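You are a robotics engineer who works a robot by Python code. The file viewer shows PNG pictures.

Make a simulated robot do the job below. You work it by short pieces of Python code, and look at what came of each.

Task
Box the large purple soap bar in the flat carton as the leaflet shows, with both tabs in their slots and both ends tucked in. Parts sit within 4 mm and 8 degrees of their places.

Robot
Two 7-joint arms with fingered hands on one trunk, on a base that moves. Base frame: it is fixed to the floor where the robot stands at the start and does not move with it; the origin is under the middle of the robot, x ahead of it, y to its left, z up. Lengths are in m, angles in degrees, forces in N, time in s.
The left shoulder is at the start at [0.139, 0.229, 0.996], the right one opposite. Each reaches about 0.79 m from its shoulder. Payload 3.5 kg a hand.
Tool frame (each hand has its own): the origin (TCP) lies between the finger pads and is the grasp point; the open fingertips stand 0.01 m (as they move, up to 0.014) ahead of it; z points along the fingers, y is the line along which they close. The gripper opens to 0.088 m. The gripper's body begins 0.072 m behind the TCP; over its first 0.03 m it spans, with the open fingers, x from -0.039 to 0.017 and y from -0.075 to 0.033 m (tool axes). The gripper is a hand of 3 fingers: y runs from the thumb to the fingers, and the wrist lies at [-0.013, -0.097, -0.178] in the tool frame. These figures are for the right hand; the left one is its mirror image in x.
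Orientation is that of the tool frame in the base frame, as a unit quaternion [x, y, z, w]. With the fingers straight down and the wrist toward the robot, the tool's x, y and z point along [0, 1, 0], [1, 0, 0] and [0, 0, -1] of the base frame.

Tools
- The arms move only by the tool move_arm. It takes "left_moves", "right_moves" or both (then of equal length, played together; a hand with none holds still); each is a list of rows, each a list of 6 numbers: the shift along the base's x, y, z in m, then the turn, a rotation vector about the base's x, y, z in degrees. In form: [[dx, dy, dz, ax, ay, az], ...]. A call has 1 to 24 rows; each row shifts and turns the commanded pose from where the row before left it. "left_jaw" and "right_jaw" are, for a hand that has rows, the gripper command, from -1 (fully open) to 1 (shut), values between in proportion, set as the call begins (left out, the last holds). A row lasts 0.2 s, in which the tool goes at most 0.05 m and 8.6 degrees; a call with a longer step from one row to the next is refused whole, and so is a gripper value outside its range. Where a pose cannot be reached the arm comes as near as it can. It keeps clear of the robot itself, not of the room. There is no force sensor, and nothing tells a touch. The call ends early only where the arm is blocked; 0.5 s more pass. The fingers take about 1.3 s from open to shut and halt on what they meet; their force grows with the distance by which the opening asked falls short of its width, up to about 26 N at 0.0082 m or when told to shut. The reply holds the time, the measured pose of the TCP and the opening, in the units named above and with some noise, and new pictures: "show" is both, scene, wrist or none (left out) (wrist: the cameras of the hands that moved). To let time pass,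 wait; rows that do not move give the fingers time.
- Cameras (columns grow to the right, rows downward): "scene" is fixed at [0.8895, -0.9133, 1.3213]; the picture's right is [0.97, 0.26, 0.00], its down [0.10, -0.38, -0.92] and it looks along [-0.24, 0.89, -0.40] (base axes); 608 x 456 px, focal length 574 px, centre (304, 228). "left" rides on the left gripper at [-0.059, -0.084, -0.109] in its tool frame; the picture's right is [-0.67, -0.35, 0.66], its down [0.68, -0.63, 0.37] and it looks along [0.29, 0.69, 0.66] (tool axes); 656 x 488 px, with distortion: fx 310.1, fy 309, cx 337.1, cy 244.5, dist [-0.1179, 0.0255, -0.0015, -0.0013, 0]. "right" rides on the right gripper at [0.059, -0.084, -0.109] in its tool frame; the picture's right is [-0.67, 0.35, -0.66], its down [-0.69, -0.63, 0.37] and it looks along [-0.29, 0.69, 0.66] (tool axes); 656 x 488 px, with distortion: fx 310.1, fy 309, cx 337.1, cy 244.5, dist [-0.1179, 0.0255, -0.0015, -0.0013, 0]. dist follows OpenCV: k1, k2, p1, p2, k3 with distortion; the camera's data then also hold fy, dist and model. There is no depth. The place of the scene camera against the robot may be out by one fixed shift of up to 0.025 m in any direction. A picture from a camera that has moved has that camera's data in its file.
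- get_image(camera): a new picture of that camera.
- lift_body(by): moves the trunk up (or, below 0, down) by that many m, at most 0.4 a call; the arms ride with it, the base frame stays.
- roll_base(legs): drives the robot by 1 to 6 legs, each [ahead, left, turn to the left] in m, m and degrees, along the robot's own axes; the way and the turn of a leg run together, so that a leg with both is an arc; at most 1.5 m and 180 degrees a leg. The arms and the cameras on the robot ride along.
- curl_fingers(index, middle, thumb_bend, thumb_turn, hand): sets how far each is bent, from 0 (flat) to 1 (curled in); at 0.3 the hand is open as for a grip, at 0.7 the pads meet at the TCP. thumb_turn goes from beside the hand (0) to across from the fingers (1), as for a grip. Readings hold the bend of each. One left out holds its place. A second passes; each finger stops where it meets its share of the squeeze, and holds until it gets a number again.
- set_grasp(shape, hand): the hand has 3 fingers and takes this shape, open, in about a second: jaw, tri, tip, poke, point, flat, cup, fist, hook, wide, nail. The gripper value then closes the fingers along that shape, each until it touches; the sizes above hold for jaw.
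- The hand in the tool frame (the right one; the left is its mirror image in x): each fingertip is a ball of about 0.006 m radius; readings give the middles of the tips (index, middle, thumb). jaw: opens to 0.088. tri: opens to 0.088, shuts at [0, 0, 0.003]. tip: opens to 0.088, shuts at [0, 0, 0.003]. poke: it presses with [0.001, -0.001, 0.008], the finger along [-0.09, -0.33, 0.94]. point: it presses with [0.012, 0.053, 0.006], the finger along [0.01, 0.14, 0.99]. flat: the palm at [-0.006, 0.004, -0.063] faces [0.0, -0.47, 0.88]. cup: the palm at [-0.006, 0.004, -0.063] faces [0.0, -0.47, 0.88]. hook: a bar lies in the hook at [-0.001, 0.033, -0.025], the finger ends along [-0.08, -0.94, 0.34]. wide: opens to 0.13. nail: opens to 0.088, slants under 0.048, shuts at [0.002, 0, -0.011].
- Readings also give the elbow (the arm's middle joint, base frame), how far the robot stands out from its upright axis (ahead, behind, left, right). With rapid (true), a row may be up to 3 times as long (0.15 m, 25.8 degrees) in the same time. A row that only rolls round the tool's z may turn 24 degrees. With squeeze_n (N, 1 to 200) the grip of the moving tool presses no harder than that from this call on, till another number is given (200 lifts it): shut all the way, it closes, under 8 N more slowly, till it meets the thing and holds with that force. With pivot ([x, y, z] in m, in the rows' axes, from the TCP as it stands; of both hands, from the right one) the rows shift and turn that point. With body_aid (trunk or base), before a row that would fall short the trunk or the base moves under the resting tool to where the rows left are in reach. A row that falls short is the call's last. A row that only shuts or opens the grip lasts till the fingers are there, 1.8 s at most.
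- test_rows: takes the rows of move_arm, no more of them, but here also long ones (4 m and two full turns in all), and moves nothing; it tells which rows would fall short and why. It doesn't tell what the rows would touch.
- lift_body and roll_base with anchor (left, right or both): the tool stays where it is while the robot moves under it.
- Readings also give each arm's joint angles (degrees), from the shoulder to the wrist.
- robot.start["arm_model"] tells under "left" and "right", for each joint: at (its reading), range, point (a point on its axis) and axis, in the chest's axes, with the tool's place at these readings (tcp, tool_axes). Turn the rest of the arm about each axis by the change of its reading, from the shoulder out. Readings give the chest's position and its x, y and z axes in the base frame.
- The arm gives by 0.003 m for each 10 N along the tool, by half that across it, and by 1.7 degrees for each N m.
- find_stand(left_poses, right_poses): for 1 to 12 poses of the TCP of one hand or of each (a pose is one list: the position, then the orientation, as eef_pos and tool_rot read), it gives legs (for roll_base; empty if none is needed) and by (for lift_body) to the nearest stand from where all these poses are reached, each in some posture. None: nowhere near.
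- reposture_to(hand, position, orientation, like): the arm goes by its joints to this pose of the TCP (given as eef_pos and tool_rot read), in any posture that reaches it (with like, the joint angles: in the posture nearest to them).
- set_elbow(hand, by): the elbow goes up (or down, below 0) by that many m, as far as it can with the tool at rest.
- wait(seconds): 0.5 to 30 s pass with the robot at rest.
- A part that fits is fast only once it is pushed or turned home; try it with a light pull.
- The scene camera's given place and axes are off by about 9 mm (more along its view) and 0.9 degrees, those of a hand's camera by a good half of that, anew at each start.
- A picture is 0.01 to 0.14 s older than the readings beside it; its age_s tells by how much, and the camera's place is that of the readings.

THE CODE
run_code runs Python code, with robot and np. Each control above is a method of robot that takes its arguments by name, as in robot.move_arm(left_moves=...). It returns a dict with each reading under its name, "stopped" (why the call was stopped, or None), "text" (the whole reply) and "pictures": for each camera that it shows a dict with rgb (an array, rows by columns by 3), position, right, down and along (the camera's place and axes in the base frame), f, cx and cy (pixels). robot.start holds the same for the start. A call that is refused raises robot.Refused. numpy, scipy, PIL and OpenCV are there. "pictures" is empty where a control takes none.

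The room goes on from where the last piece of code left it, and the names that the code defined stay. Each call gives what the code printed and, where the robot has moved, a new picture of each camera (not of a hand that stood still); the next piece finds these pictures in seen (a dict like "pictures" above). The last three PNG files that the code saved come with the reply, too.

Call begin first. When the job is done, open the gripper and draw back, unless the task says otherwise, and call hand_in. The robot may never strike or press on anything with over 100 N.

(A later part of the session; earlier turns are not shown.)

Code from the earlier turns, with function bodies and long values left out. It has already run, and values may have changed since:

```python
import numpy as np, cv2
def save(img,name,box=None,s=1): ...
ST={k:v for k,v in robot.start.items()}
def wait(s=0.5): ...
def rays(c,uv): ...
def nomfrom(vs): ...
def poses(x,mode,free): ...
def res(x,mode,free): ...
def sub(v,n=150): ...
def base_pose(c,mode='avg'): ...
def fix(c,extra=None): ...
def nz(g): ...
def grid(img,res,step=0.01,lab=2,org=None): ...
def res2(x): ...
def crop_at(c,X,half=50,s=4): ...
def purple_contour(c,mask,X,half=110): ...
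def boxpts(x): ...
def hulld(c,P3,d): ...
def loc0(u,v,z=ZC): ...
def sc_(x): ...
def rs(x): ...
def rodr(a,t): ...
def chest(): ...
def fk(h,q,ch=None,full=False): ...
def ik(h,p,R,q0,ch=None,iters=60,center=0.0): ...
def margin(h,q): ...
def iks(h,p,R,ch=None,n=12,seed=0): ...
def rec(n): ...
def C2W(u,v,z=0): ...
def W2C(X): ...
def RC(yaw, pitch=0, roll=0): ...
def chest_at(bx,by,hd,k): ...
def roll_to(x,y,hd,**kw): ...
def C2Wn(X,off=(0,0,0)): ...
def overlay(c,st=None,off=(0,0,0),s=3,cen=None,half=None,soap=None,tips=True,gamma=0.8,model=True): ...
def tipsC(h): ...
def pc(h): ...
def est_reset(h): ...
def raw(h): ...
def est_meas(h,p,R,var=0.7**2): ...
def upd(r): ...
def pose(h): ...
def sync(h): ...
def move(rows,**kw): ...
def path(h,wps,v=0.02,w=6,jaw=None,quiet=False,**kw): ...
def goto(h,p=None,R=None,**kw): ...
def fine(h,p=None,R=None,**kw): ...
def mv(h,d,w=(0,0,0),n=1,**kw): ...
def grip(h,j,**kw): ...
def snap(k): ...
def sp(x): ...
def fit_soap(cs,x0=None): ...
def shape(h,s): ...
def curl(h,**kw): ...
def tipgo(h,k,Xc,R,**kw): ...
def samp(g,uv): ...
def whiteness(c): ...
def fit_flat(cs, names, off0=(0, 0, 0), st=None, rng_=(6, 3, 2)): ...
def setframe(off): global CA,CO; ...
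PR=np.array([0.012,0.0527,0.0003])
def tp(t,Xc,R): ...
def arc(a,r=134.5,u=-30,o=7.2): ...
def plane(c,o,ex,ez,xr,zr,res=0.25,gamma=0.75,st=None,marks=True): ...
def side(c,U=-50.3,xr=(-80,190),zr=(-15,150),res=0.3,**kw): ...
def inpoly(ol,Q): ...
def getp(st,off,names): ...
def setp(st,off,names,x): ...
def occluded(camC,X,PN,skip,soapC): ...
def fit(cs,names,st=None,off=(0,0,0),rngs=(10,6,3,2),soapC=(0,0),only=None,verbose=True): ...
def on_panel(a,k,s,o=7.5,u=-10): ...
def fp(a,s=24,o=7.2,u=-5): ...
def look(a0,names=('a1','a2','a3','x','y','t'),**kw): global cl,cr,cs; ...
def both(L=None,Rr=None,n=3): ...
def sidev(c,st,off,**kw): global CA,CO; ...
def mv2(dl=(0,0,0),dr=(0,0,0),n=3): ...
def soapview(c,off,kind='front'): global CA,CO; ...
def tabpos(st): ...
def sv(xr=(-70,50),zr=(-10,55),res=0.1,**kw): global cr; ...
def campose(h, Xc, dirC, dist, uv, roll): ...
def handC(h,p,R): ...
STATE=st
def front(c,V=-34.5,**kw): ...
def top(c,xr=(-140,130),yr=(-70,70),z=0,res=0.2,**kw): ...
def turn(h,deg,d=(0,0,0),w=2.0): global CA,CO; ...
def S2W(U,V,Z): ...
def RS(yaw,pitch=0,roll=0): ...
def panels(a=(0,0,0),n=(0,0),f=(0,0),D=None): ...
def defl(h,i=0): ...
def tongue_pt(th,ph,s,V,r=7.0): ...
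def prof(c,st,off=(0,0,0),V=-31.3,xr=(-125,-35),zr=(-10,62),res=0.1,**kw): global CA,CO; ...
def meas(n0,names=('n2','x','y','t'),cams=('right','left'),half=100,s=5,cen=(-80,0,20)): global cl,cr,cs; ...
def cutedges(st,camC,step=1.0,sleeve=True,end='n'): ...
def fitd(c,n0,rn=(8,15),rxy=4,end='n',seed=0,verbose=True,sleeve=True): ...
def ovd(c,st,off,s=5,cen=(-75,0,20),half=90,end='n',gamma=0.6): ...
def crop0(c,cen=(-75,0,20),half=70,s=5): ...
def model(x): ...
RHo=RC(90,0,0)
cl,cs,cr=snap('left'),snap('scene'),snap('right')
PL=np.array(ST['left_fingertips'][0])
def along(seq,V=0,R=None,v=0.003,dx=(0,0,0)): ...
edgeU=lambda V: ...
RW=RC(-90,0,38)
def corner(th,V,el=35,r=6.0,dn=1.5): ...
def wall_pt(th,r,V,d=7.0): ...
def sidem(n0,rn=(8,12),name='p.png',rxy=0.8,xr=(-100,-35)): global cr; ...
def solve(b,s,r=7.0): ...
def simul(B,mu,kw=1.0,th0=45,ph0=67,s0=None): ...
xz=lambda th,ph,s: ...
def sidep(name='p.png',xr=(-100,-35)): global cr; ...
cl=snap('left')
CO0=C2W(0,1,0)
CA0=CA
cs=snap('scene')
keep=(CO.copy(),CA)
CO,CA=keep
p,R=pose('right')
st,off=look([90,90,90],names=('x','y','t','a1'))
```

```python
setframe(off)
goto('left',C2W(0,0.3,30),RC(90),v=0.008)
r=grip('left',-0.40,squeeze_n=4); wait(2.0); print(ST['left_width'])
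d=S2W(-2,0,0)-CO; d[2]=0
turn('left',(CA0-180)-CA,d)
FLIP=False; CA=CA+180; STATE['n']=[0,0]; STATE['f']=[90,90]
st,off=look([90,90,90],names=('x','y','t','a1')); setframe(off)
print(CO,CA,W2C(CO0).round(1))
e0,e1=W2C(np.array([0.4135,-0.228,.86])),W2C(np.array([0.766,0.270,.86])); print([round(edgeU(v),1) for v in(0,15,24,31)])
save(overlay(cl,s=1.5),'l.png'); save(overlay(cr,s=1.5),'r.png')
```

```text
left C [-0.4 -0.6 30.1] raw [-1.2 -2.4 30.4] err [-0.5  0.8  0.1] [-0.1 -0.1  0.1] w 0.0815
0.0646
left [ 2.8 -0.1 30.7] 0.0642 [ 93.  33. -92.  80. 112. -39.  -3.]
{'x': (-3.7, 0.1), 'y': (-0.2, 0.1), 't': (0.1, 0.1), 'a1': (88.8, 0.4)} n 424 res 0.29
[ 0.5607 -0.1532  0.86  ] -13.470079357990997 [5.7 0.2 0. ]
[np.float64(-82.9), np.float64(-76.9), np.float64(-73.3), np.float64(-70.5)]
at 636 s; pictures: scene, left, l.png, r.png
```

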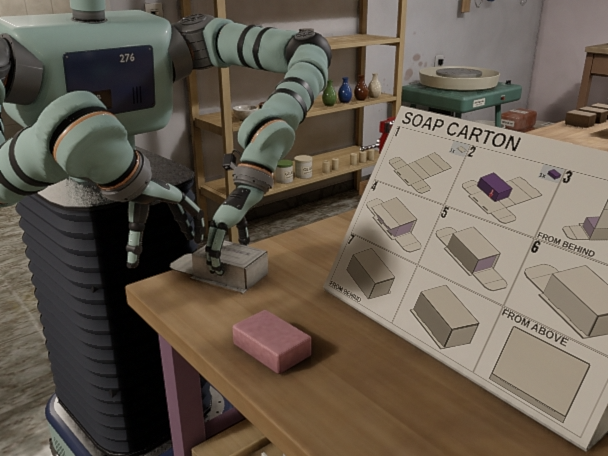

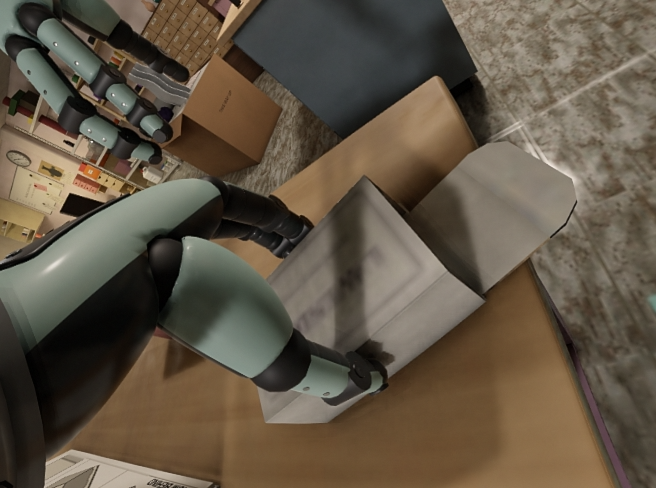

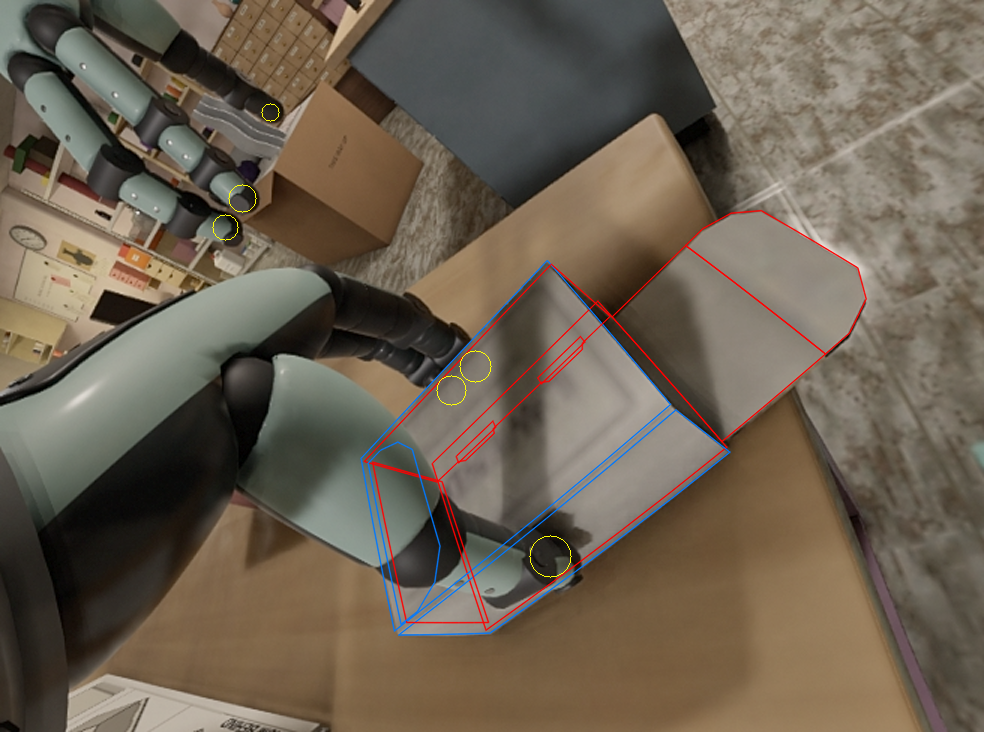

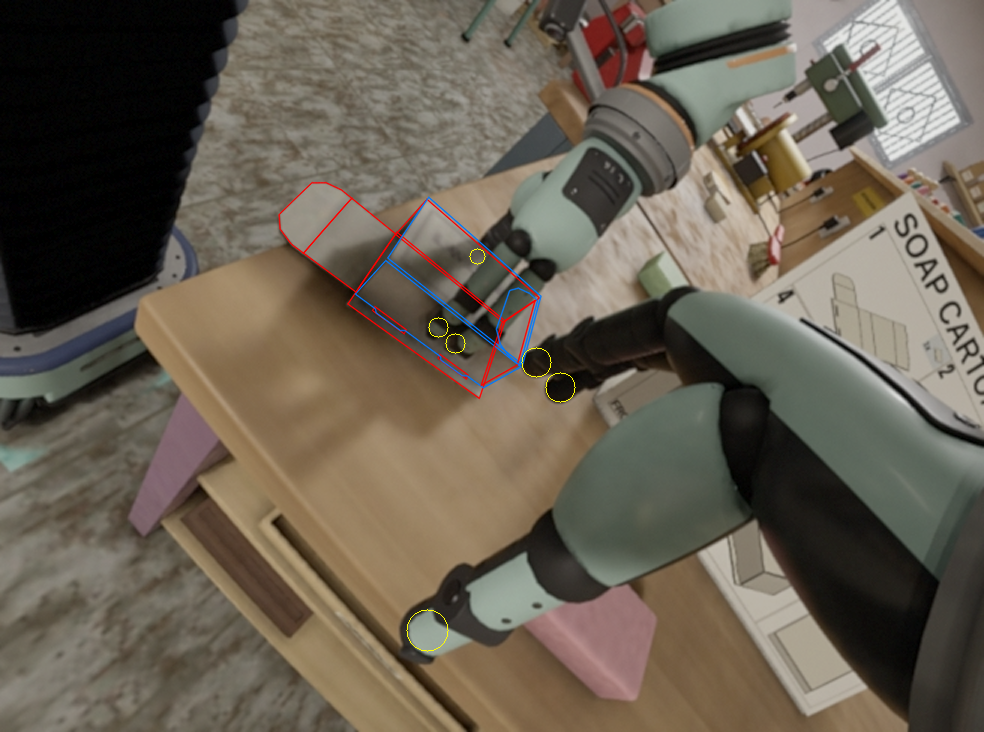

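```python
grip('left',-1); wait(0.5)
goto('left',C2W(0,0,90),RC(-90),v=0.012)
st,off=look([90,90,90],names=('x','y','t')); setframe(off)
shape('right','point')
goto('left',C2W(-90,60,90),RC(-90,15,20),v=0.02,w=5)
shape('left','nail'); grip('left',0.2,squeeze_n=12); curl('left',index=1.0,middle=1.0); wait(1.0)
print(ST['left_fingertips'],ST['left_bend']); TN=np.array(ST['left_fingertips'][2])
RH=RC(-90,28,22); RA=RC(75,5,0); RL=RC(-90,0,25); RW=RC(-90,0,38); RI=RC(-90,10,22); RHo=RC(90)
fine('left',*tp(TN,(-112,62,30),RH),v=0.02,w=4)
path('right',[tp(PR,(-65,-70,65),RC(80,3)),tp(PR,(-73,-42,48),RA)],v=0.015,w=4)
fine('right',*tp(PR,(-68,-17,22),RA),v=0.01)
cl,cs,cr=snap('left'),snap('scene'),snap('right'); st,off=fit([cr],['x','y','t'])
print(tipsC('left').round(1),tipsC('right').round(1),np.round(ST['left_joint angles']),np.round(ST['right_joint angles']))
save(overlay(cr,s=4,cen=C2W(-75,10,15),half=130),'r.png')
```

```text
left C [-0.4 -0.4 90.1] raw [-0.8 -0.9 90.3] err [-0.5 -0.3  0.1] [ 0.  -0.1  0.1] w 0.086
{'x': (0.2, 0.1), 'y': (0.2, 0.2), 't': (-0.4, 0.1)} n 436 res 0.42
left C [-90.2  60.1  89.6] raw [-90.3  60.2  89.5] err [-0.2  0.2 -0.4] [-0.1 -0.1 -0. ] w 0.086
[[-0.0031, -0.0046, -0.0322], [0.0084, -0.0063, -0.0481], [-0.0002, -0.0235, -0.0116]] [0.88, 1.0, 0.43, 1.0]
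left C [-107.3   36.1   31.3] raw [-106.6   35.8   30.4] err [ 0.2 -0.1 -0.3] [ 0.  -0.   0.1] w 0.0268
right C [-75.1 -95.4  44.4] raw [-75.1 -95.2  44.7] err [0.  0.5 0.7] [-0.4  0.1 -0. ] w 0.0001
right C [-70.  -70.6  17.8] raw [-69.9 -69.9  18.1] err [0.1 0.2 0.1] [ 0.1 -0.  -0. ] w 0.0001
{'x': (-0.9, 0.2), 'y': (-0.7, 0.2), 't': (0.5, 0.2)} n 106 res 0.4
[[-129.8   61.2   66.9]
 [-117.8   63.9   70.6]
 [-112.    61.8   29.8]] [[-67.9 -21.   20.1]
 [-65.2 -83.1  65.5]
 [-78.4 -43.8  42.9]] [ 64.  44. -81. 124.   8. -48.  66.] [  39.   25.   -9.   93.  113. -121.  -15.]
at 656 s; pictures: scene, right, left, r.png
```

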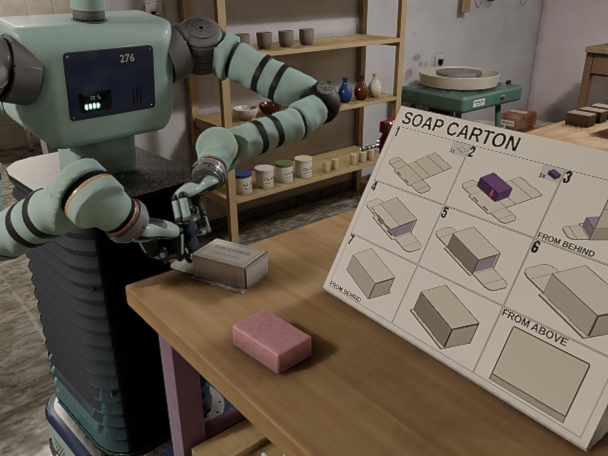

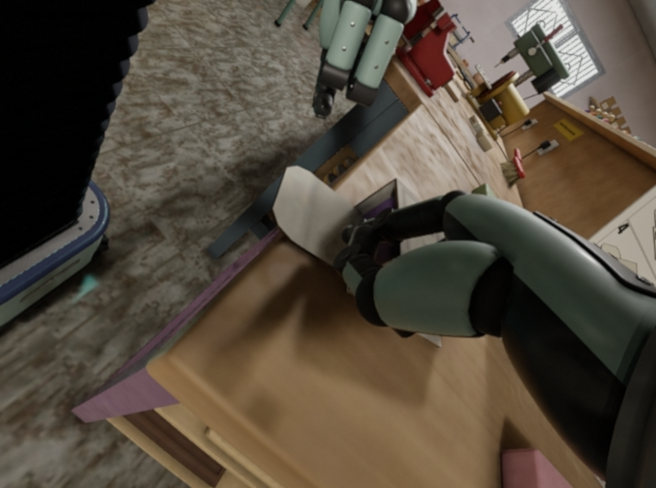

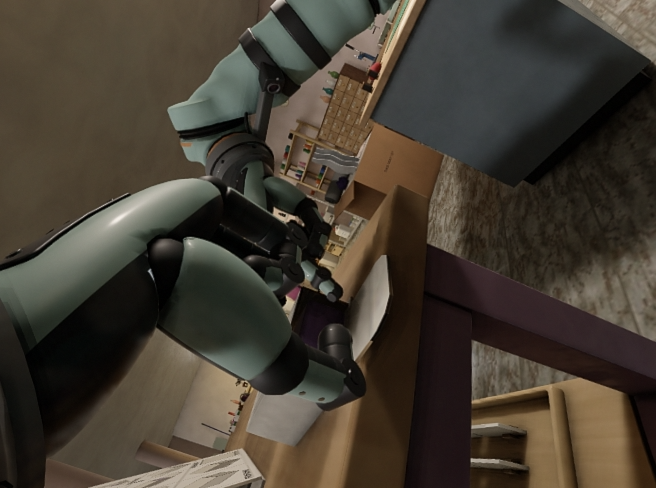

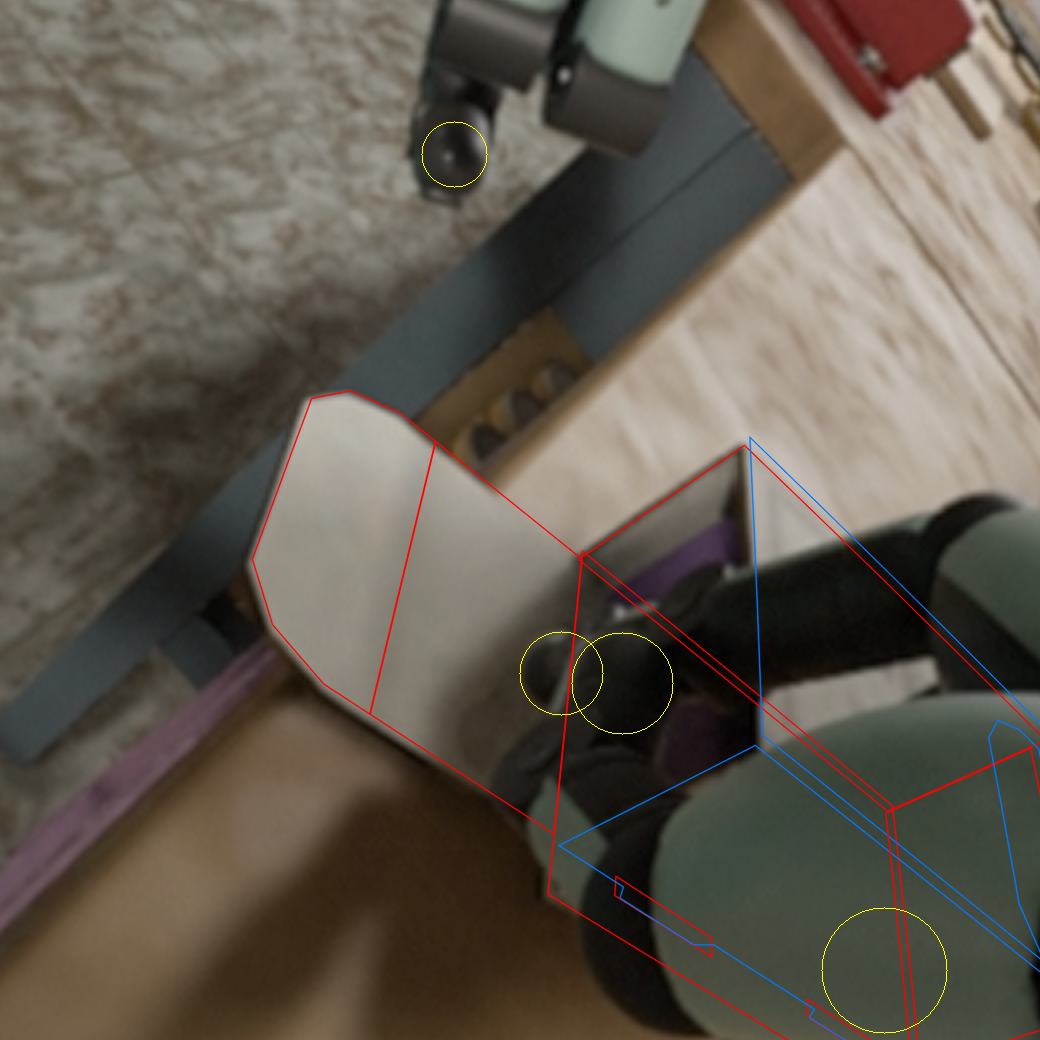

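```python
print(ST['right_fingertips'],ST['right_bend'],ST['left_fingertips'],ST['left_bend'])
goto('right',*tp(PR,(-78,-45,65),RA),v=0.01)
shape('right','point'); wait(1.0)
print(ST['right_fingertips'],ST['right_bend'],defl('right'))
```

```text
[[0.0106, 0.0488, 0.0022], [-0.0081, -0.0063, -0.0483], [0.0148, 0.0261, -0.0227]] [0.29, 1.0, 0.99, 0.87] [[-0.0044, -0.0056, -0.0484], [0.0084, -0.0063, -0.0481], [-0.0002, -0.0235, -0.0116]] [0.99, 1.0, 0.42, 1.0]
right C [-79.9 -98.8  60.4] raw [-79.6 -98.7  59.9] err [ 0.2  0.  -0.3] [ 0.1 -0.1 -0. ] w 0.0001
[[0.0106, 0.0488, 0.0022], [-0.0081, -0.0063, -0.0483], [0.0148, 0.0261, -0.0227]] [0.29, 1.0, 0.99, 0.87] [ 0.4 -4.  -2.2]
at 659 s; pictures: scene, right
```

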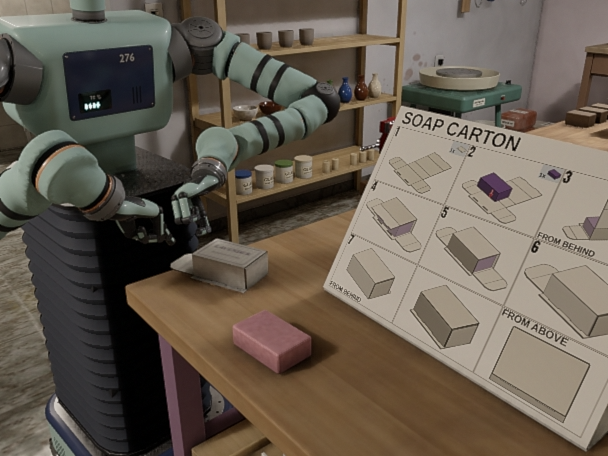

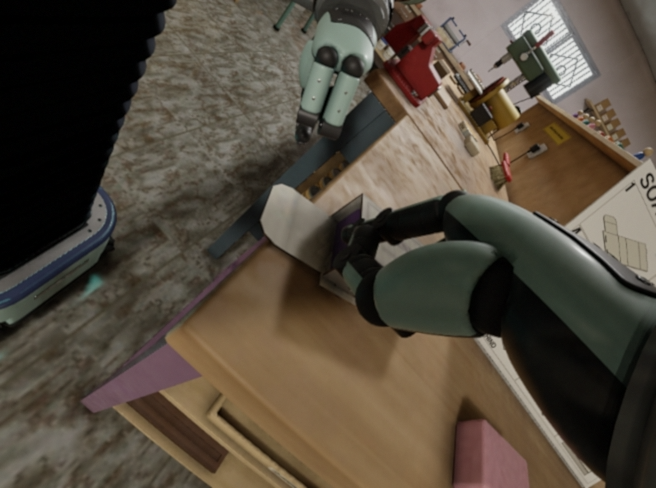

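```python
goto('right',*tp(PR,(-78,-55,80),RA),v=0.01)
shape('right','jaw'); grip('right',-1,squeeze_n=12); wait(0.5); print(ST['right_fingertips'],ST['right_bend'])
shape('right','point'); wait(1.0)
print(ST['right_fingertips'],ST['right_bend'],defl('right'),ST['right_width'])
```

```text
right C [ -80.  -108.4   75.8] raw [ -80.1 -107.6   76.1] err [0.1 0.4 0.1] [ 0.1 -0.  -0. ] w 0.0001
[[0.0053, 0.0486, 0.0023], [-0.0094, 0.0494, 0.0042], [0.0003, -0.0503, 0.0015]] [0.3, 0.3, 0.34, 0.97]
[[0.0114, 0.0524, 0.0007], [-0.0083, -0.0056, -0.0489], [0.0155, 0.0266, -0.0226]] [0.3, 1.0, 0.98, 0.87] [ 0.5 -0.4 -0.4] 0.0807
at 665 s; pictures: scene, right
```

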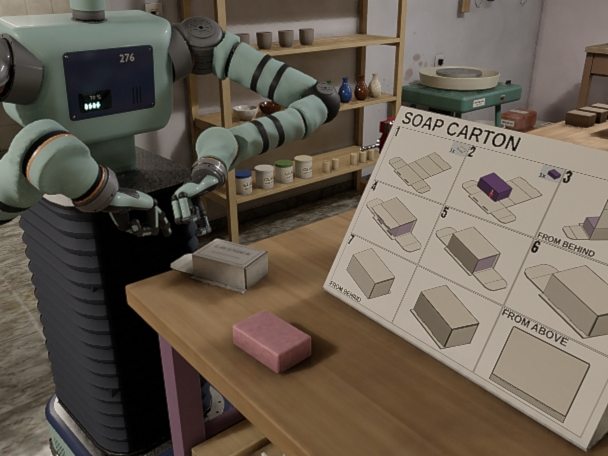

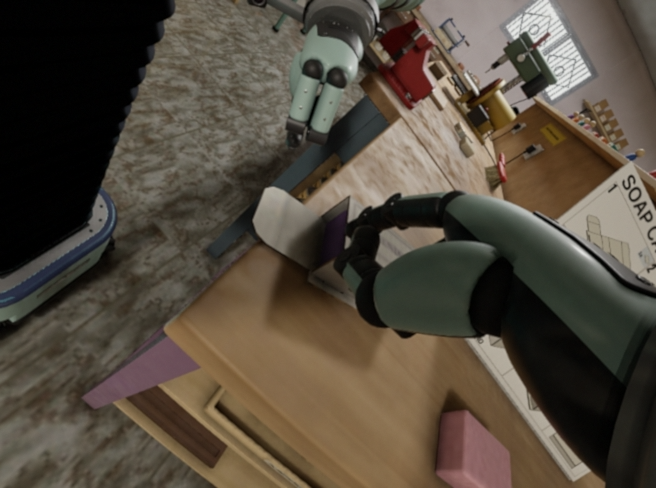

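```python
path('right',[tp(PR,(-73,-42,48),RA)],v=0.012)
fine('right',*tp(PR,(-68.5,-17,22),RA),v=0.01)
goto('right',*tp(PR,(-68.5,-16,12),RA),v=0.005); print(defl('right'),tipsC('right')[0].round(1))
for dz in(-3,-3,-3):
    mv('right',(0,0,dz),n=2); print(defl('right'),tipsC('right')[0].round(1),W2C(raw('right')[0]).round(1),pc('right'))
TN=np.array(ST['left_fingertips'][2])
fine('left',*tp(TN,(-106,55,-10),RH),v=0.01)
goto('left',*tp(TN,(-103.5,16,-9.5),RH),v=0.008)
path('left',[tp(TN,tongue_pt(0,p,16.5,16),RH) for p in(0,12,24,35)],v=0.003)
print(defl('left',2),defl('right'),W2C(raw('right')[0]).round(1))
cl,cs,cr=snap('left'),snap('scene'),snap('right')
st=dict(STATE,n=[0,27])
save(np.hstack([overlay(c,st,s=3,cen=C2W(-85,10,15),half=120,gamma=0.65) for c in(cr,cl)]),'r.png')
```

```text
right C [-74.6 -95.9  43.2] raw [-73.8 -96.   42. ] err [ 0.4 -0.1 -0.5] [-0.   0.1 -0. ] w 0.0807
right C [-70.5 -70.8  17.7] raw [-70.7 -72.7  17.1] err [0. 0. 0.] [ 0.  0. -0.] w 0.0807
right C [-70.4 -69.5   7.6] raw [-70.2 -68.7   7.2] err [ 0.2  0.3 -0.1] [-0.1  0.   0. ] w 0.0807
[ 0.5 -0.4 -0.4] [-67.9 -16.1  11.4]
[ 0.5 -0.4 -0.4] [-68.2 -16.3   8.1] [-71.6 -70.3   3.7] [-70.7 -69.7   4.4]
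[ 1.4 -0.4 -0. ] [-67.1 -16.    5.5] [-69.7 -68.7   1.1] [-70.5 -69.5   1.3]
[ 1.4 -0.4 -0. ] [-67.4 -15.9   3.1] [-71.9 -69.    0.6] [-70.8 -69.4  -1.2]
left C [-101.4   29.1   -8.4] raw [-101.3   28.7   -8.2] err [ 0.  -0.1  0. ] [-0.  0.  0.] w 0.0268
left C [-99.  -10.3  -7.9] raw [-99.  -11.4  -7.9] err [-0.1 -0.5 -0. ] [-0.1  0.1  0.1] w 0.0268
left C [-99.5  -9.6   6.3] raw [-99.4  -9.2   6.2] err [ 0.1  0.1 -0. ] [-0.1  0.1  0.1] w 0.0281
[-1.   0.8 -2.2] [1.7 0.4 0.2] [-70.4 -68.2   1.4]
at 676 s; pictures: scene, right, left, r.png
```

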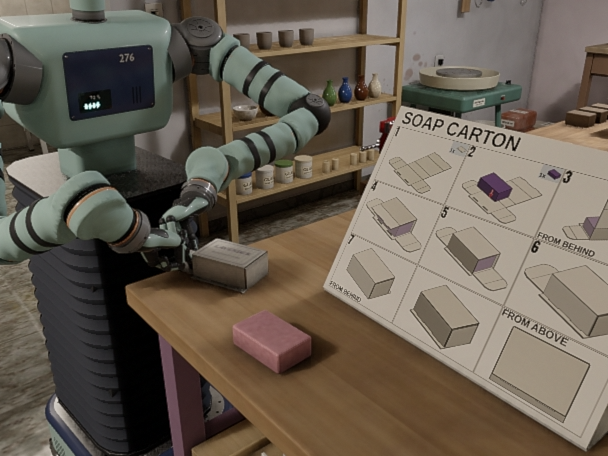

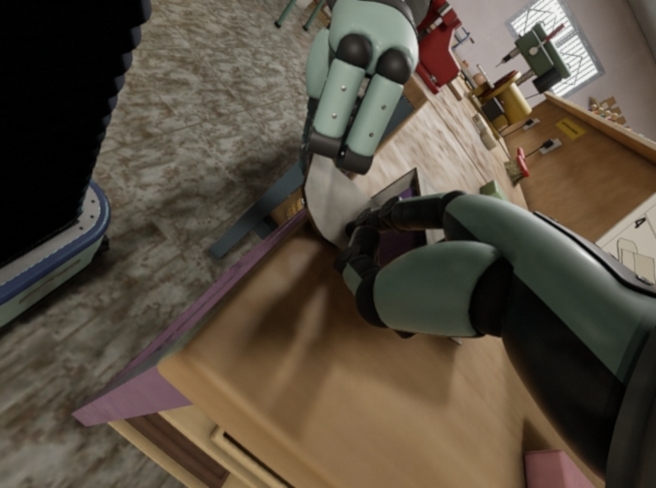

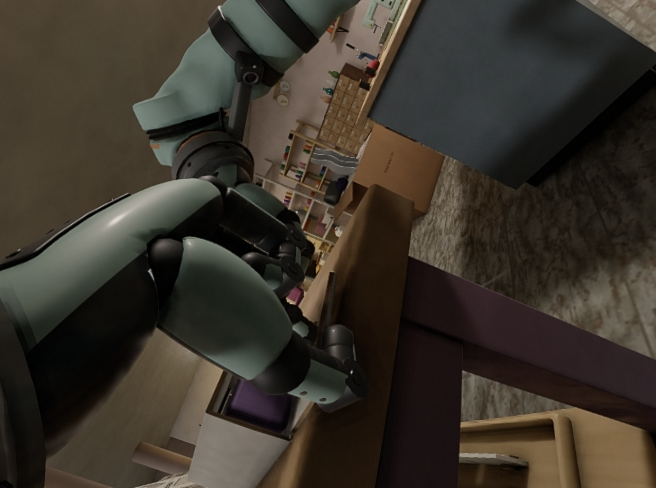

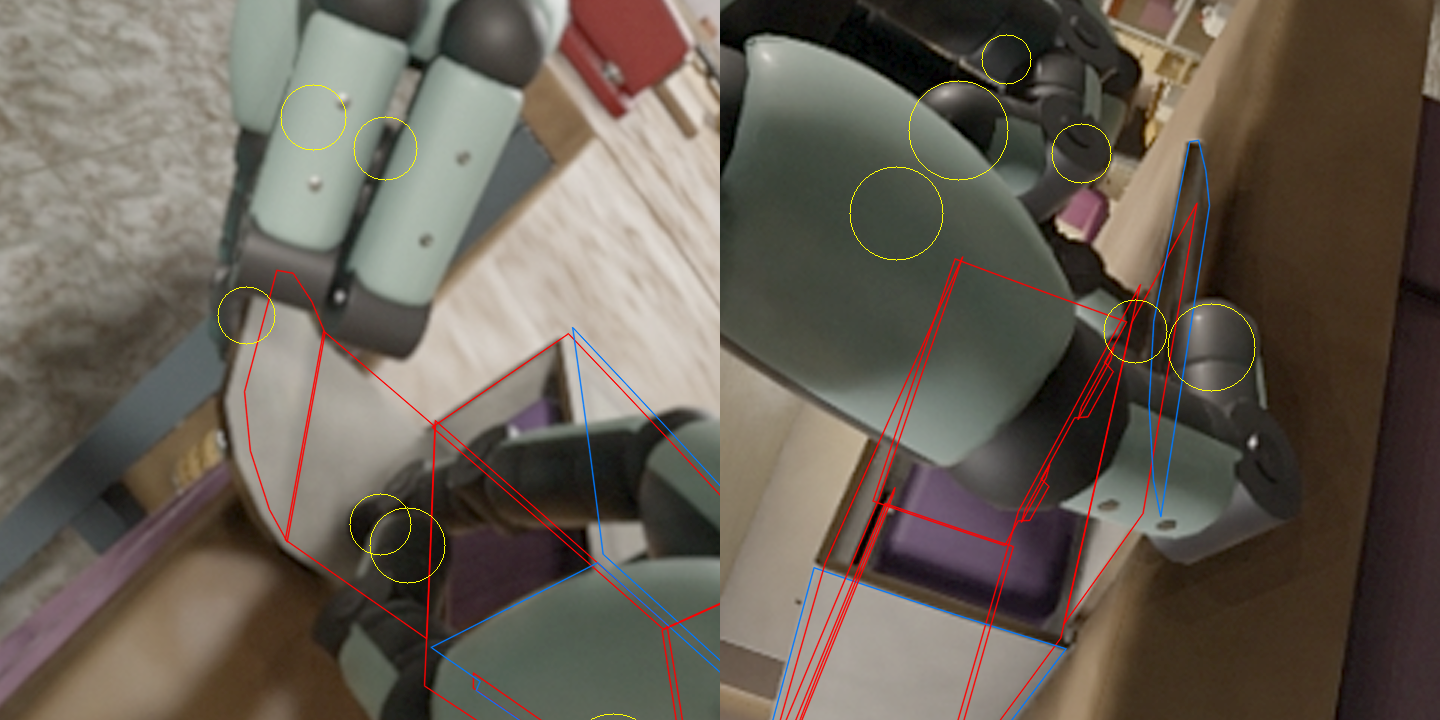

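```python
path('left',[tp(TN,tongue_pt(0,p,16.5,16.5),RH) for p in(48,60,75)],v=0.003)
print(defl('left',2),defl('right'))
cl,cr=snap('left'),snap('right'); a=np.hstack([overlay(c,dict(STATE,n=[0,68]),s=3,cen=C2W(-85,10,15),half=120,gamma=0.65) for c in(cr,cl)]); save(a,'a.png')
path('left',[tp(TN,(-105,17,6),RH),tp(TN,(-113,20,1),RH),tp(TN,(-125,70,10),RH),tp(TN,(-130,90,40),RH)],v=0.008)
shape('left','point'); wait(0.5); print(ST['left_fingertips'],ST['left_bend'],defl('left'))
fine('left',*tp(PL,(-125,25,25),RL),v=0.012,w=4)
mv('right',(0,0,8),n=3); wait(0.5); snap('right')
goto('right',*tp(PR,(-66,-18,11),RA),v=0.004)
cl,cr=snap('left'),snap('right'); st,off=fit([cr],['n2','x','y','t'],dict(STATE,n=[0,38])); fit([cl],['x','y','t'],dict(STATE,n=[0,38]))
save(overlay(cr,st,off,s=4,cen=C2W(-85,10,15),half=120,gamma=0.65),'r.png')
```

```text
left C [-93.2  -9.4  16.8] raw [-93.5  -9.7  17. ] err [-0.1 -0.1  0.1] [-0.  0. -0.] w 0.0281
[-1.5  1.2 -1.7] [0.7 0.6 1.4]
left C [-124.9   63.9   42.3] raw [-124.6   63.8   42.7] err [ 0.5 -0.4  0.7] [ 0. -0. -0.] w 0.0275
[[-0.0122, 0.0525, 0.0], [0.0082, -0.0056, -0.0487], [-0.0157, 0.0252, -0.0235]] [0.29, 1.0, 0.99, 0.86] [-0.9 -0.9  0.3]
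left C [-114.8   76.5   29.9] raw [-114.8   76.1   29.8] err [-0.  -0.1 -0. ] [ 0.1  0.  -0.1] w 0.0803
right C [-68.  -72.    6.6] raw [-67.9 -73.1   6.1] err [-0.  -0.2 -0.1] [ 0. -0.  0.] w 0.0806
{'n2': (31.2, 1.1), 'x': (0.1, 0.3), 'y': (-0.3, 0.6), 't': (-1.9, 0.4)} n 84 res 0.32
{'x': (0.1, 0.9), 'y': (0.4, 0.5), 't': (0.3, 0.3)} n 92 res 0.32
at 689 s; pictures: scene, right, left, a.png, r.png
```

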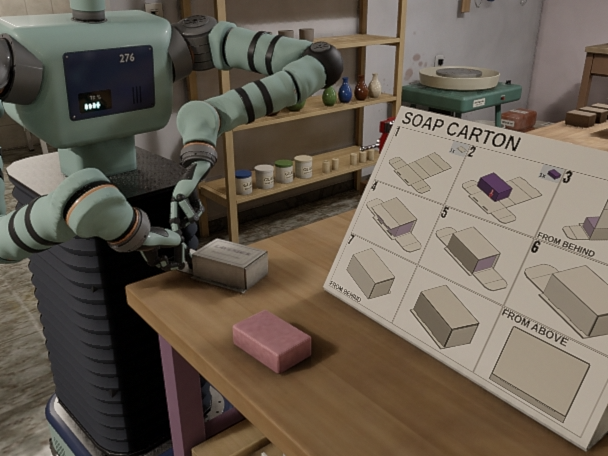

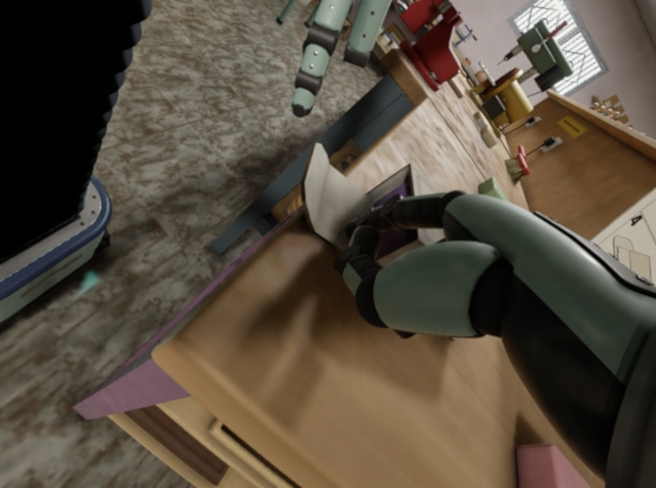

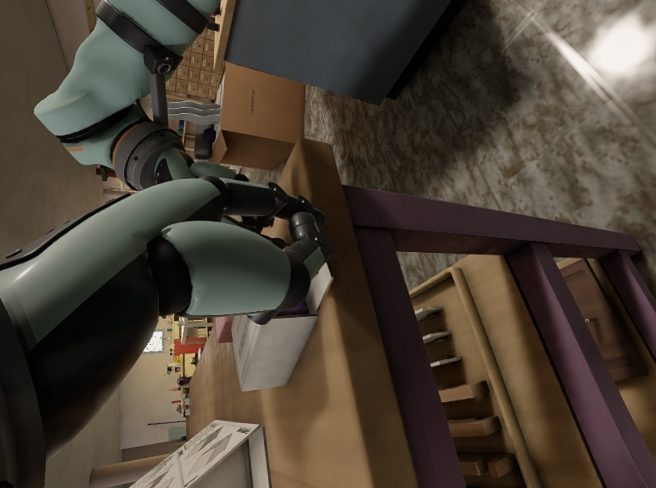

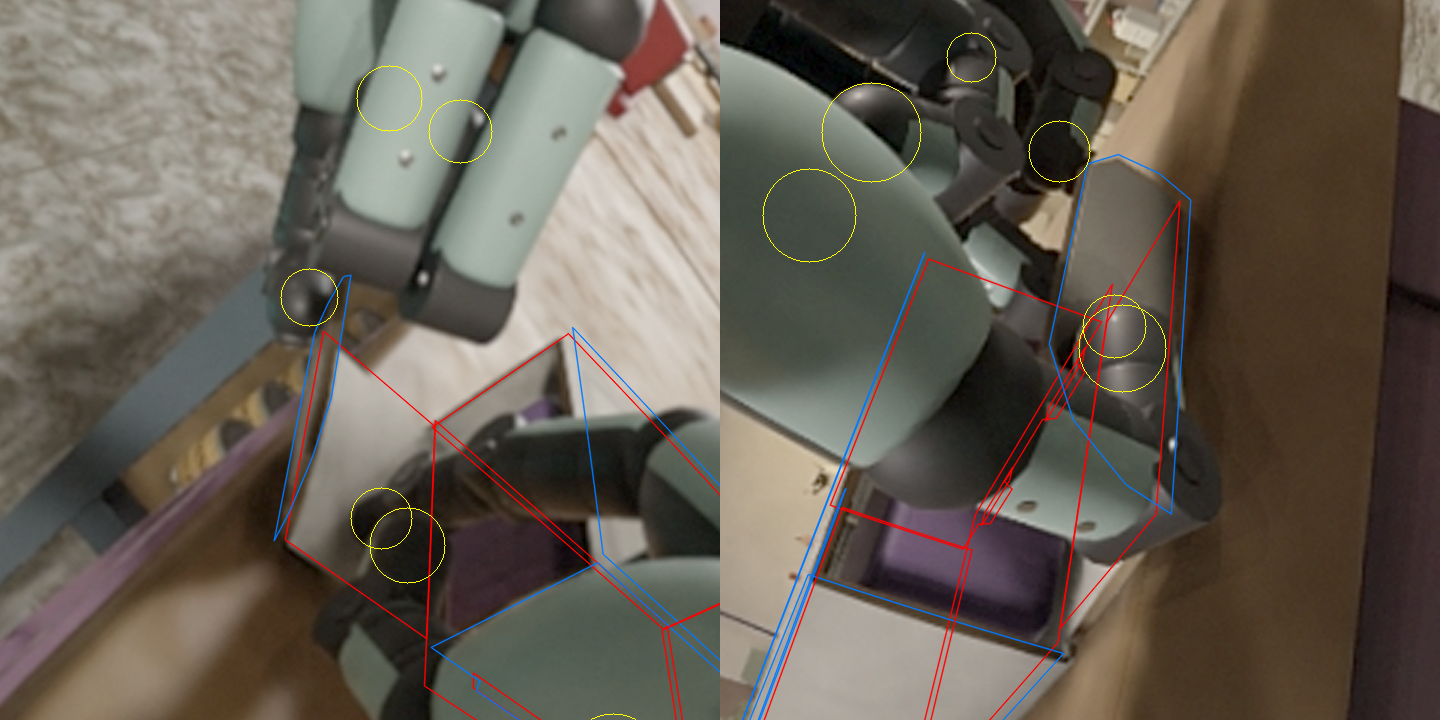

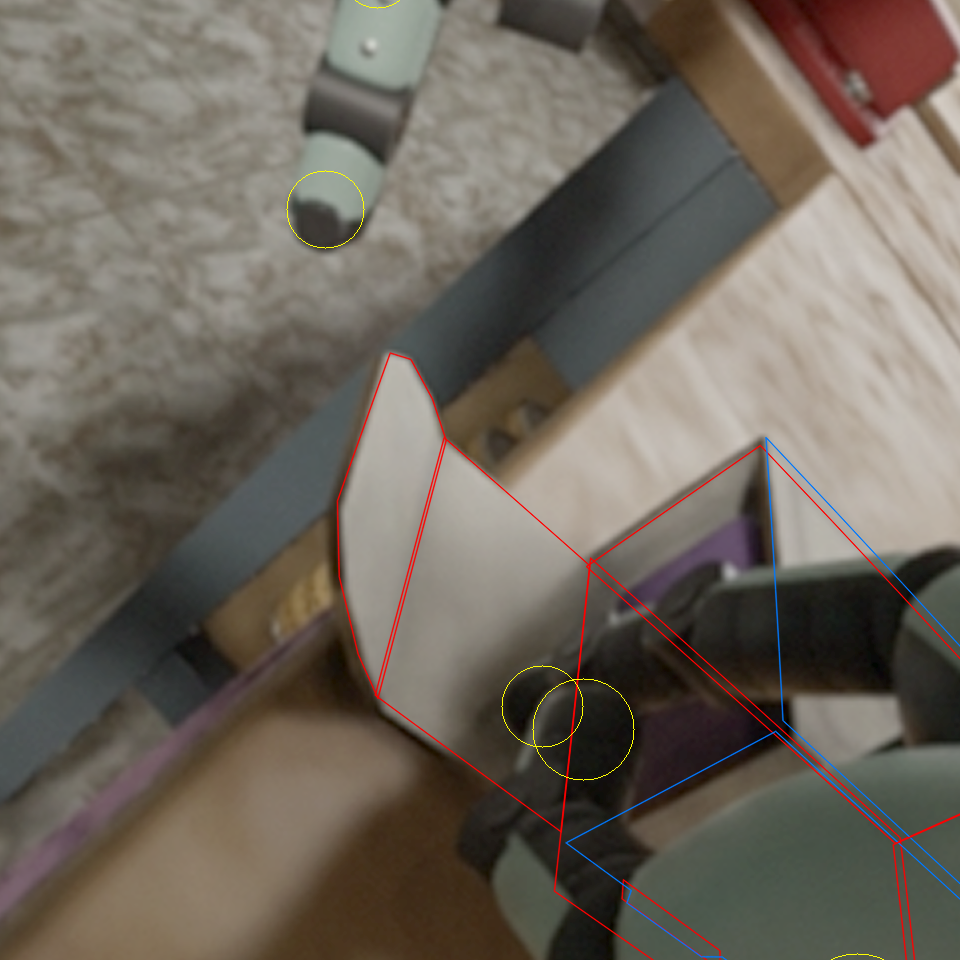

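```python
mv('right',(0,0,-7.5),n=4); print(defl('right'),W2C(raw('right')[0]).round(1),pc('right'))
path('left',[tp(PL,x,RL) for x in[(-121,3,10),(-114,2,8.5)]],v=0.005)
path('left',[tp(PL,x,RL) for x in[(-108,2,10),(-103,2,12),(-97,2,14.5),(-92,2,16)]],v=0.0025)
print(defl('left'),defl('right'))
mv('left',(4,0,0.7),n=3)
cl,cr=snap('left'),snap('right'); st,off=fitd(cl,[0,98],rn=(0,14))
save(np.hstack([ovd(cr,st,(0,-2,0),half=70),ovd(cl,st,off,half=70)]),'d.png')
```

```text
[ 1.1  0.5 -0. ] [-67.1 -72.    1.5] [-67.9 -72.1  -0.7]
left C [-103.5   53.5   13.4] raw [-102.7   53.3   13.1] err [ 0.3 -0.1 -0.1] [-0. -0.  0.] w 0.0803
left C [-82.   53.3  21.3] raw [-82.6  52.6  22.1] err [-0.3 -0.2  0.3] [ 0. -0.  0.] w 0.0
[-0.7 -1.3  0.4] [ 0.3 -0.5  0.4]
left wall -0.0 tongue 99.8 off 1.1 0.2 score 16.2
at 696 s; pictures: scene, right, left, d.png
```

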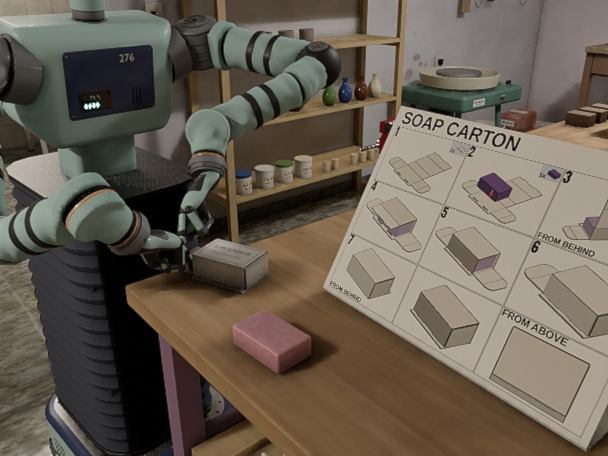

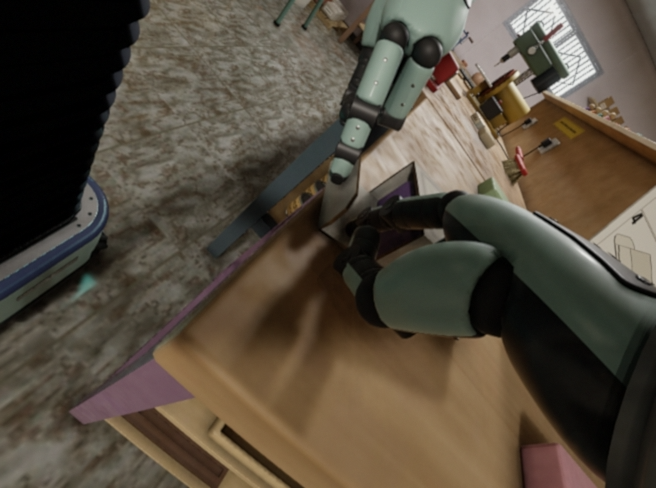

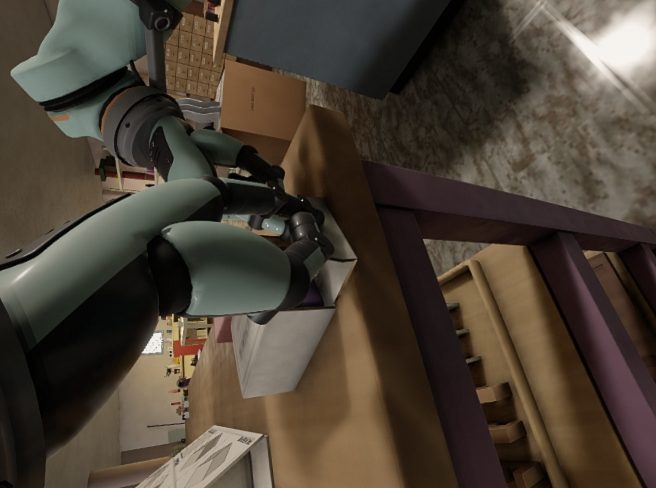

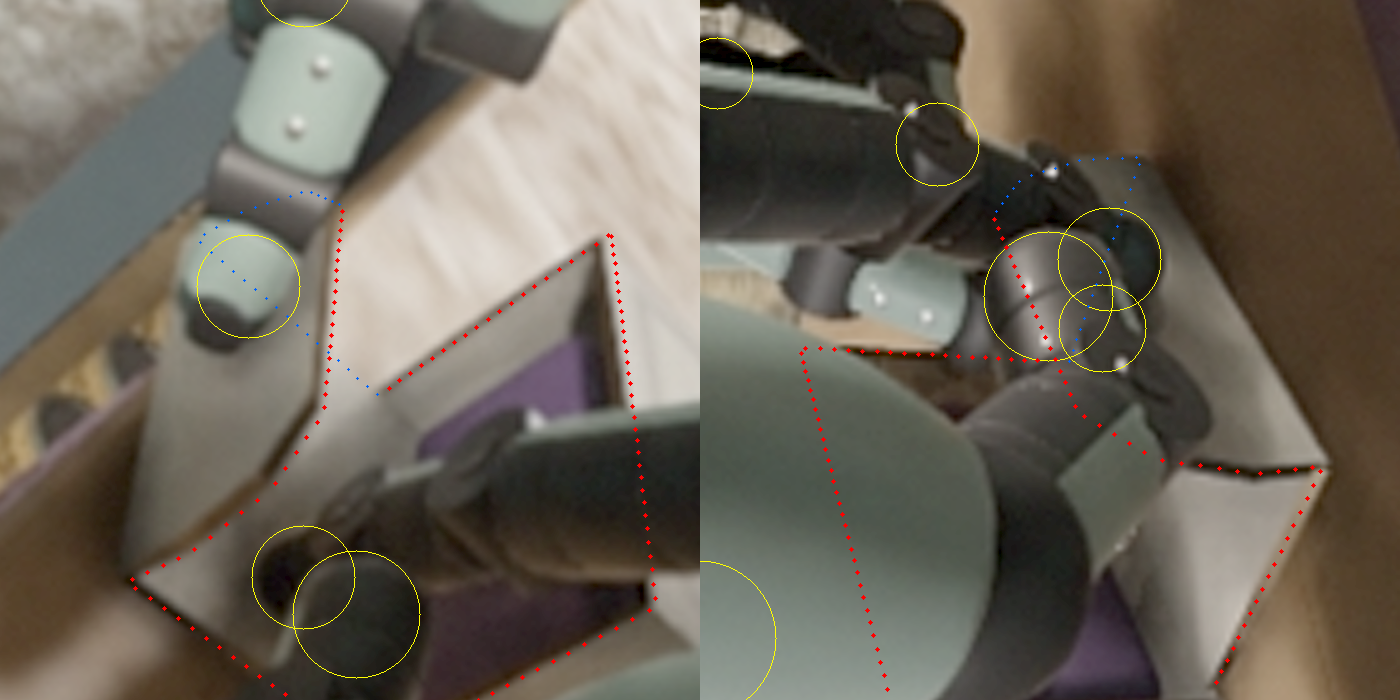

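```python
mv('left',(3,0,0.3),n=3)
cl,cr=snap('left'),snap('right'); st,off=fitd(cl,[0,108],rn=(0,10))
save(np.hstack([ovd(cr,st,(-0.5,-2,0),half=70),ovd(cl,st,off,half=70)]),'d.png')
mv('left',(-19,0,-2),n=6)
mv('right',(0,0,8),n=3)
path('right',[tp(PR,(-66,-22,30),RA),tp(PR,(-62,-28,70),RA)],v=0.008)
fine('right',*tp(PR,(0,-8,56),RHo),v=0.012,w=3)
cl,cs,cr=snap('left'),snap('scene'),snap('right')
st,off=fit([cr],['n2','x','y','t'],dict(STATE,n=[0,70])); st2,off2=fit([cl],['x','y','t'],dict(STATE,n=[0,70]))
save(overlay(cr,st,off,s=4,cen=C2W(-50,0,20),half=120,gamma=0.65),'r.png')
```

```text
left wall -0.0 tongue 117.9 off 1.0 0.7 score 16.8
right C [-64.  -82.   65.2] raw [-64.1 -82.2  64.5] err [-0.1 -0.1 -0.5] [ 0. -0.  0.] w 0.0808
right C [ 11.9 -60.6  56.2] raw [ 11.6 -60.3  55.9] err [-0.1  0.2 -0.1] [0.  0.  0.1] w 0.0808
{'n2': (74.0, 0.5), 'x': (1.4, 0.1), 'y': (-1.0, 0.1), 't': (-0.3, 0.1)} n 200 res 0.21
{'x': (-1.0, 0.7), 'y': (0.1, 0.4), 't': (-0.0, 0.2)} n 86 res 0.34
at 705 s; pictures: scene, right, left, d.png, r.png
```

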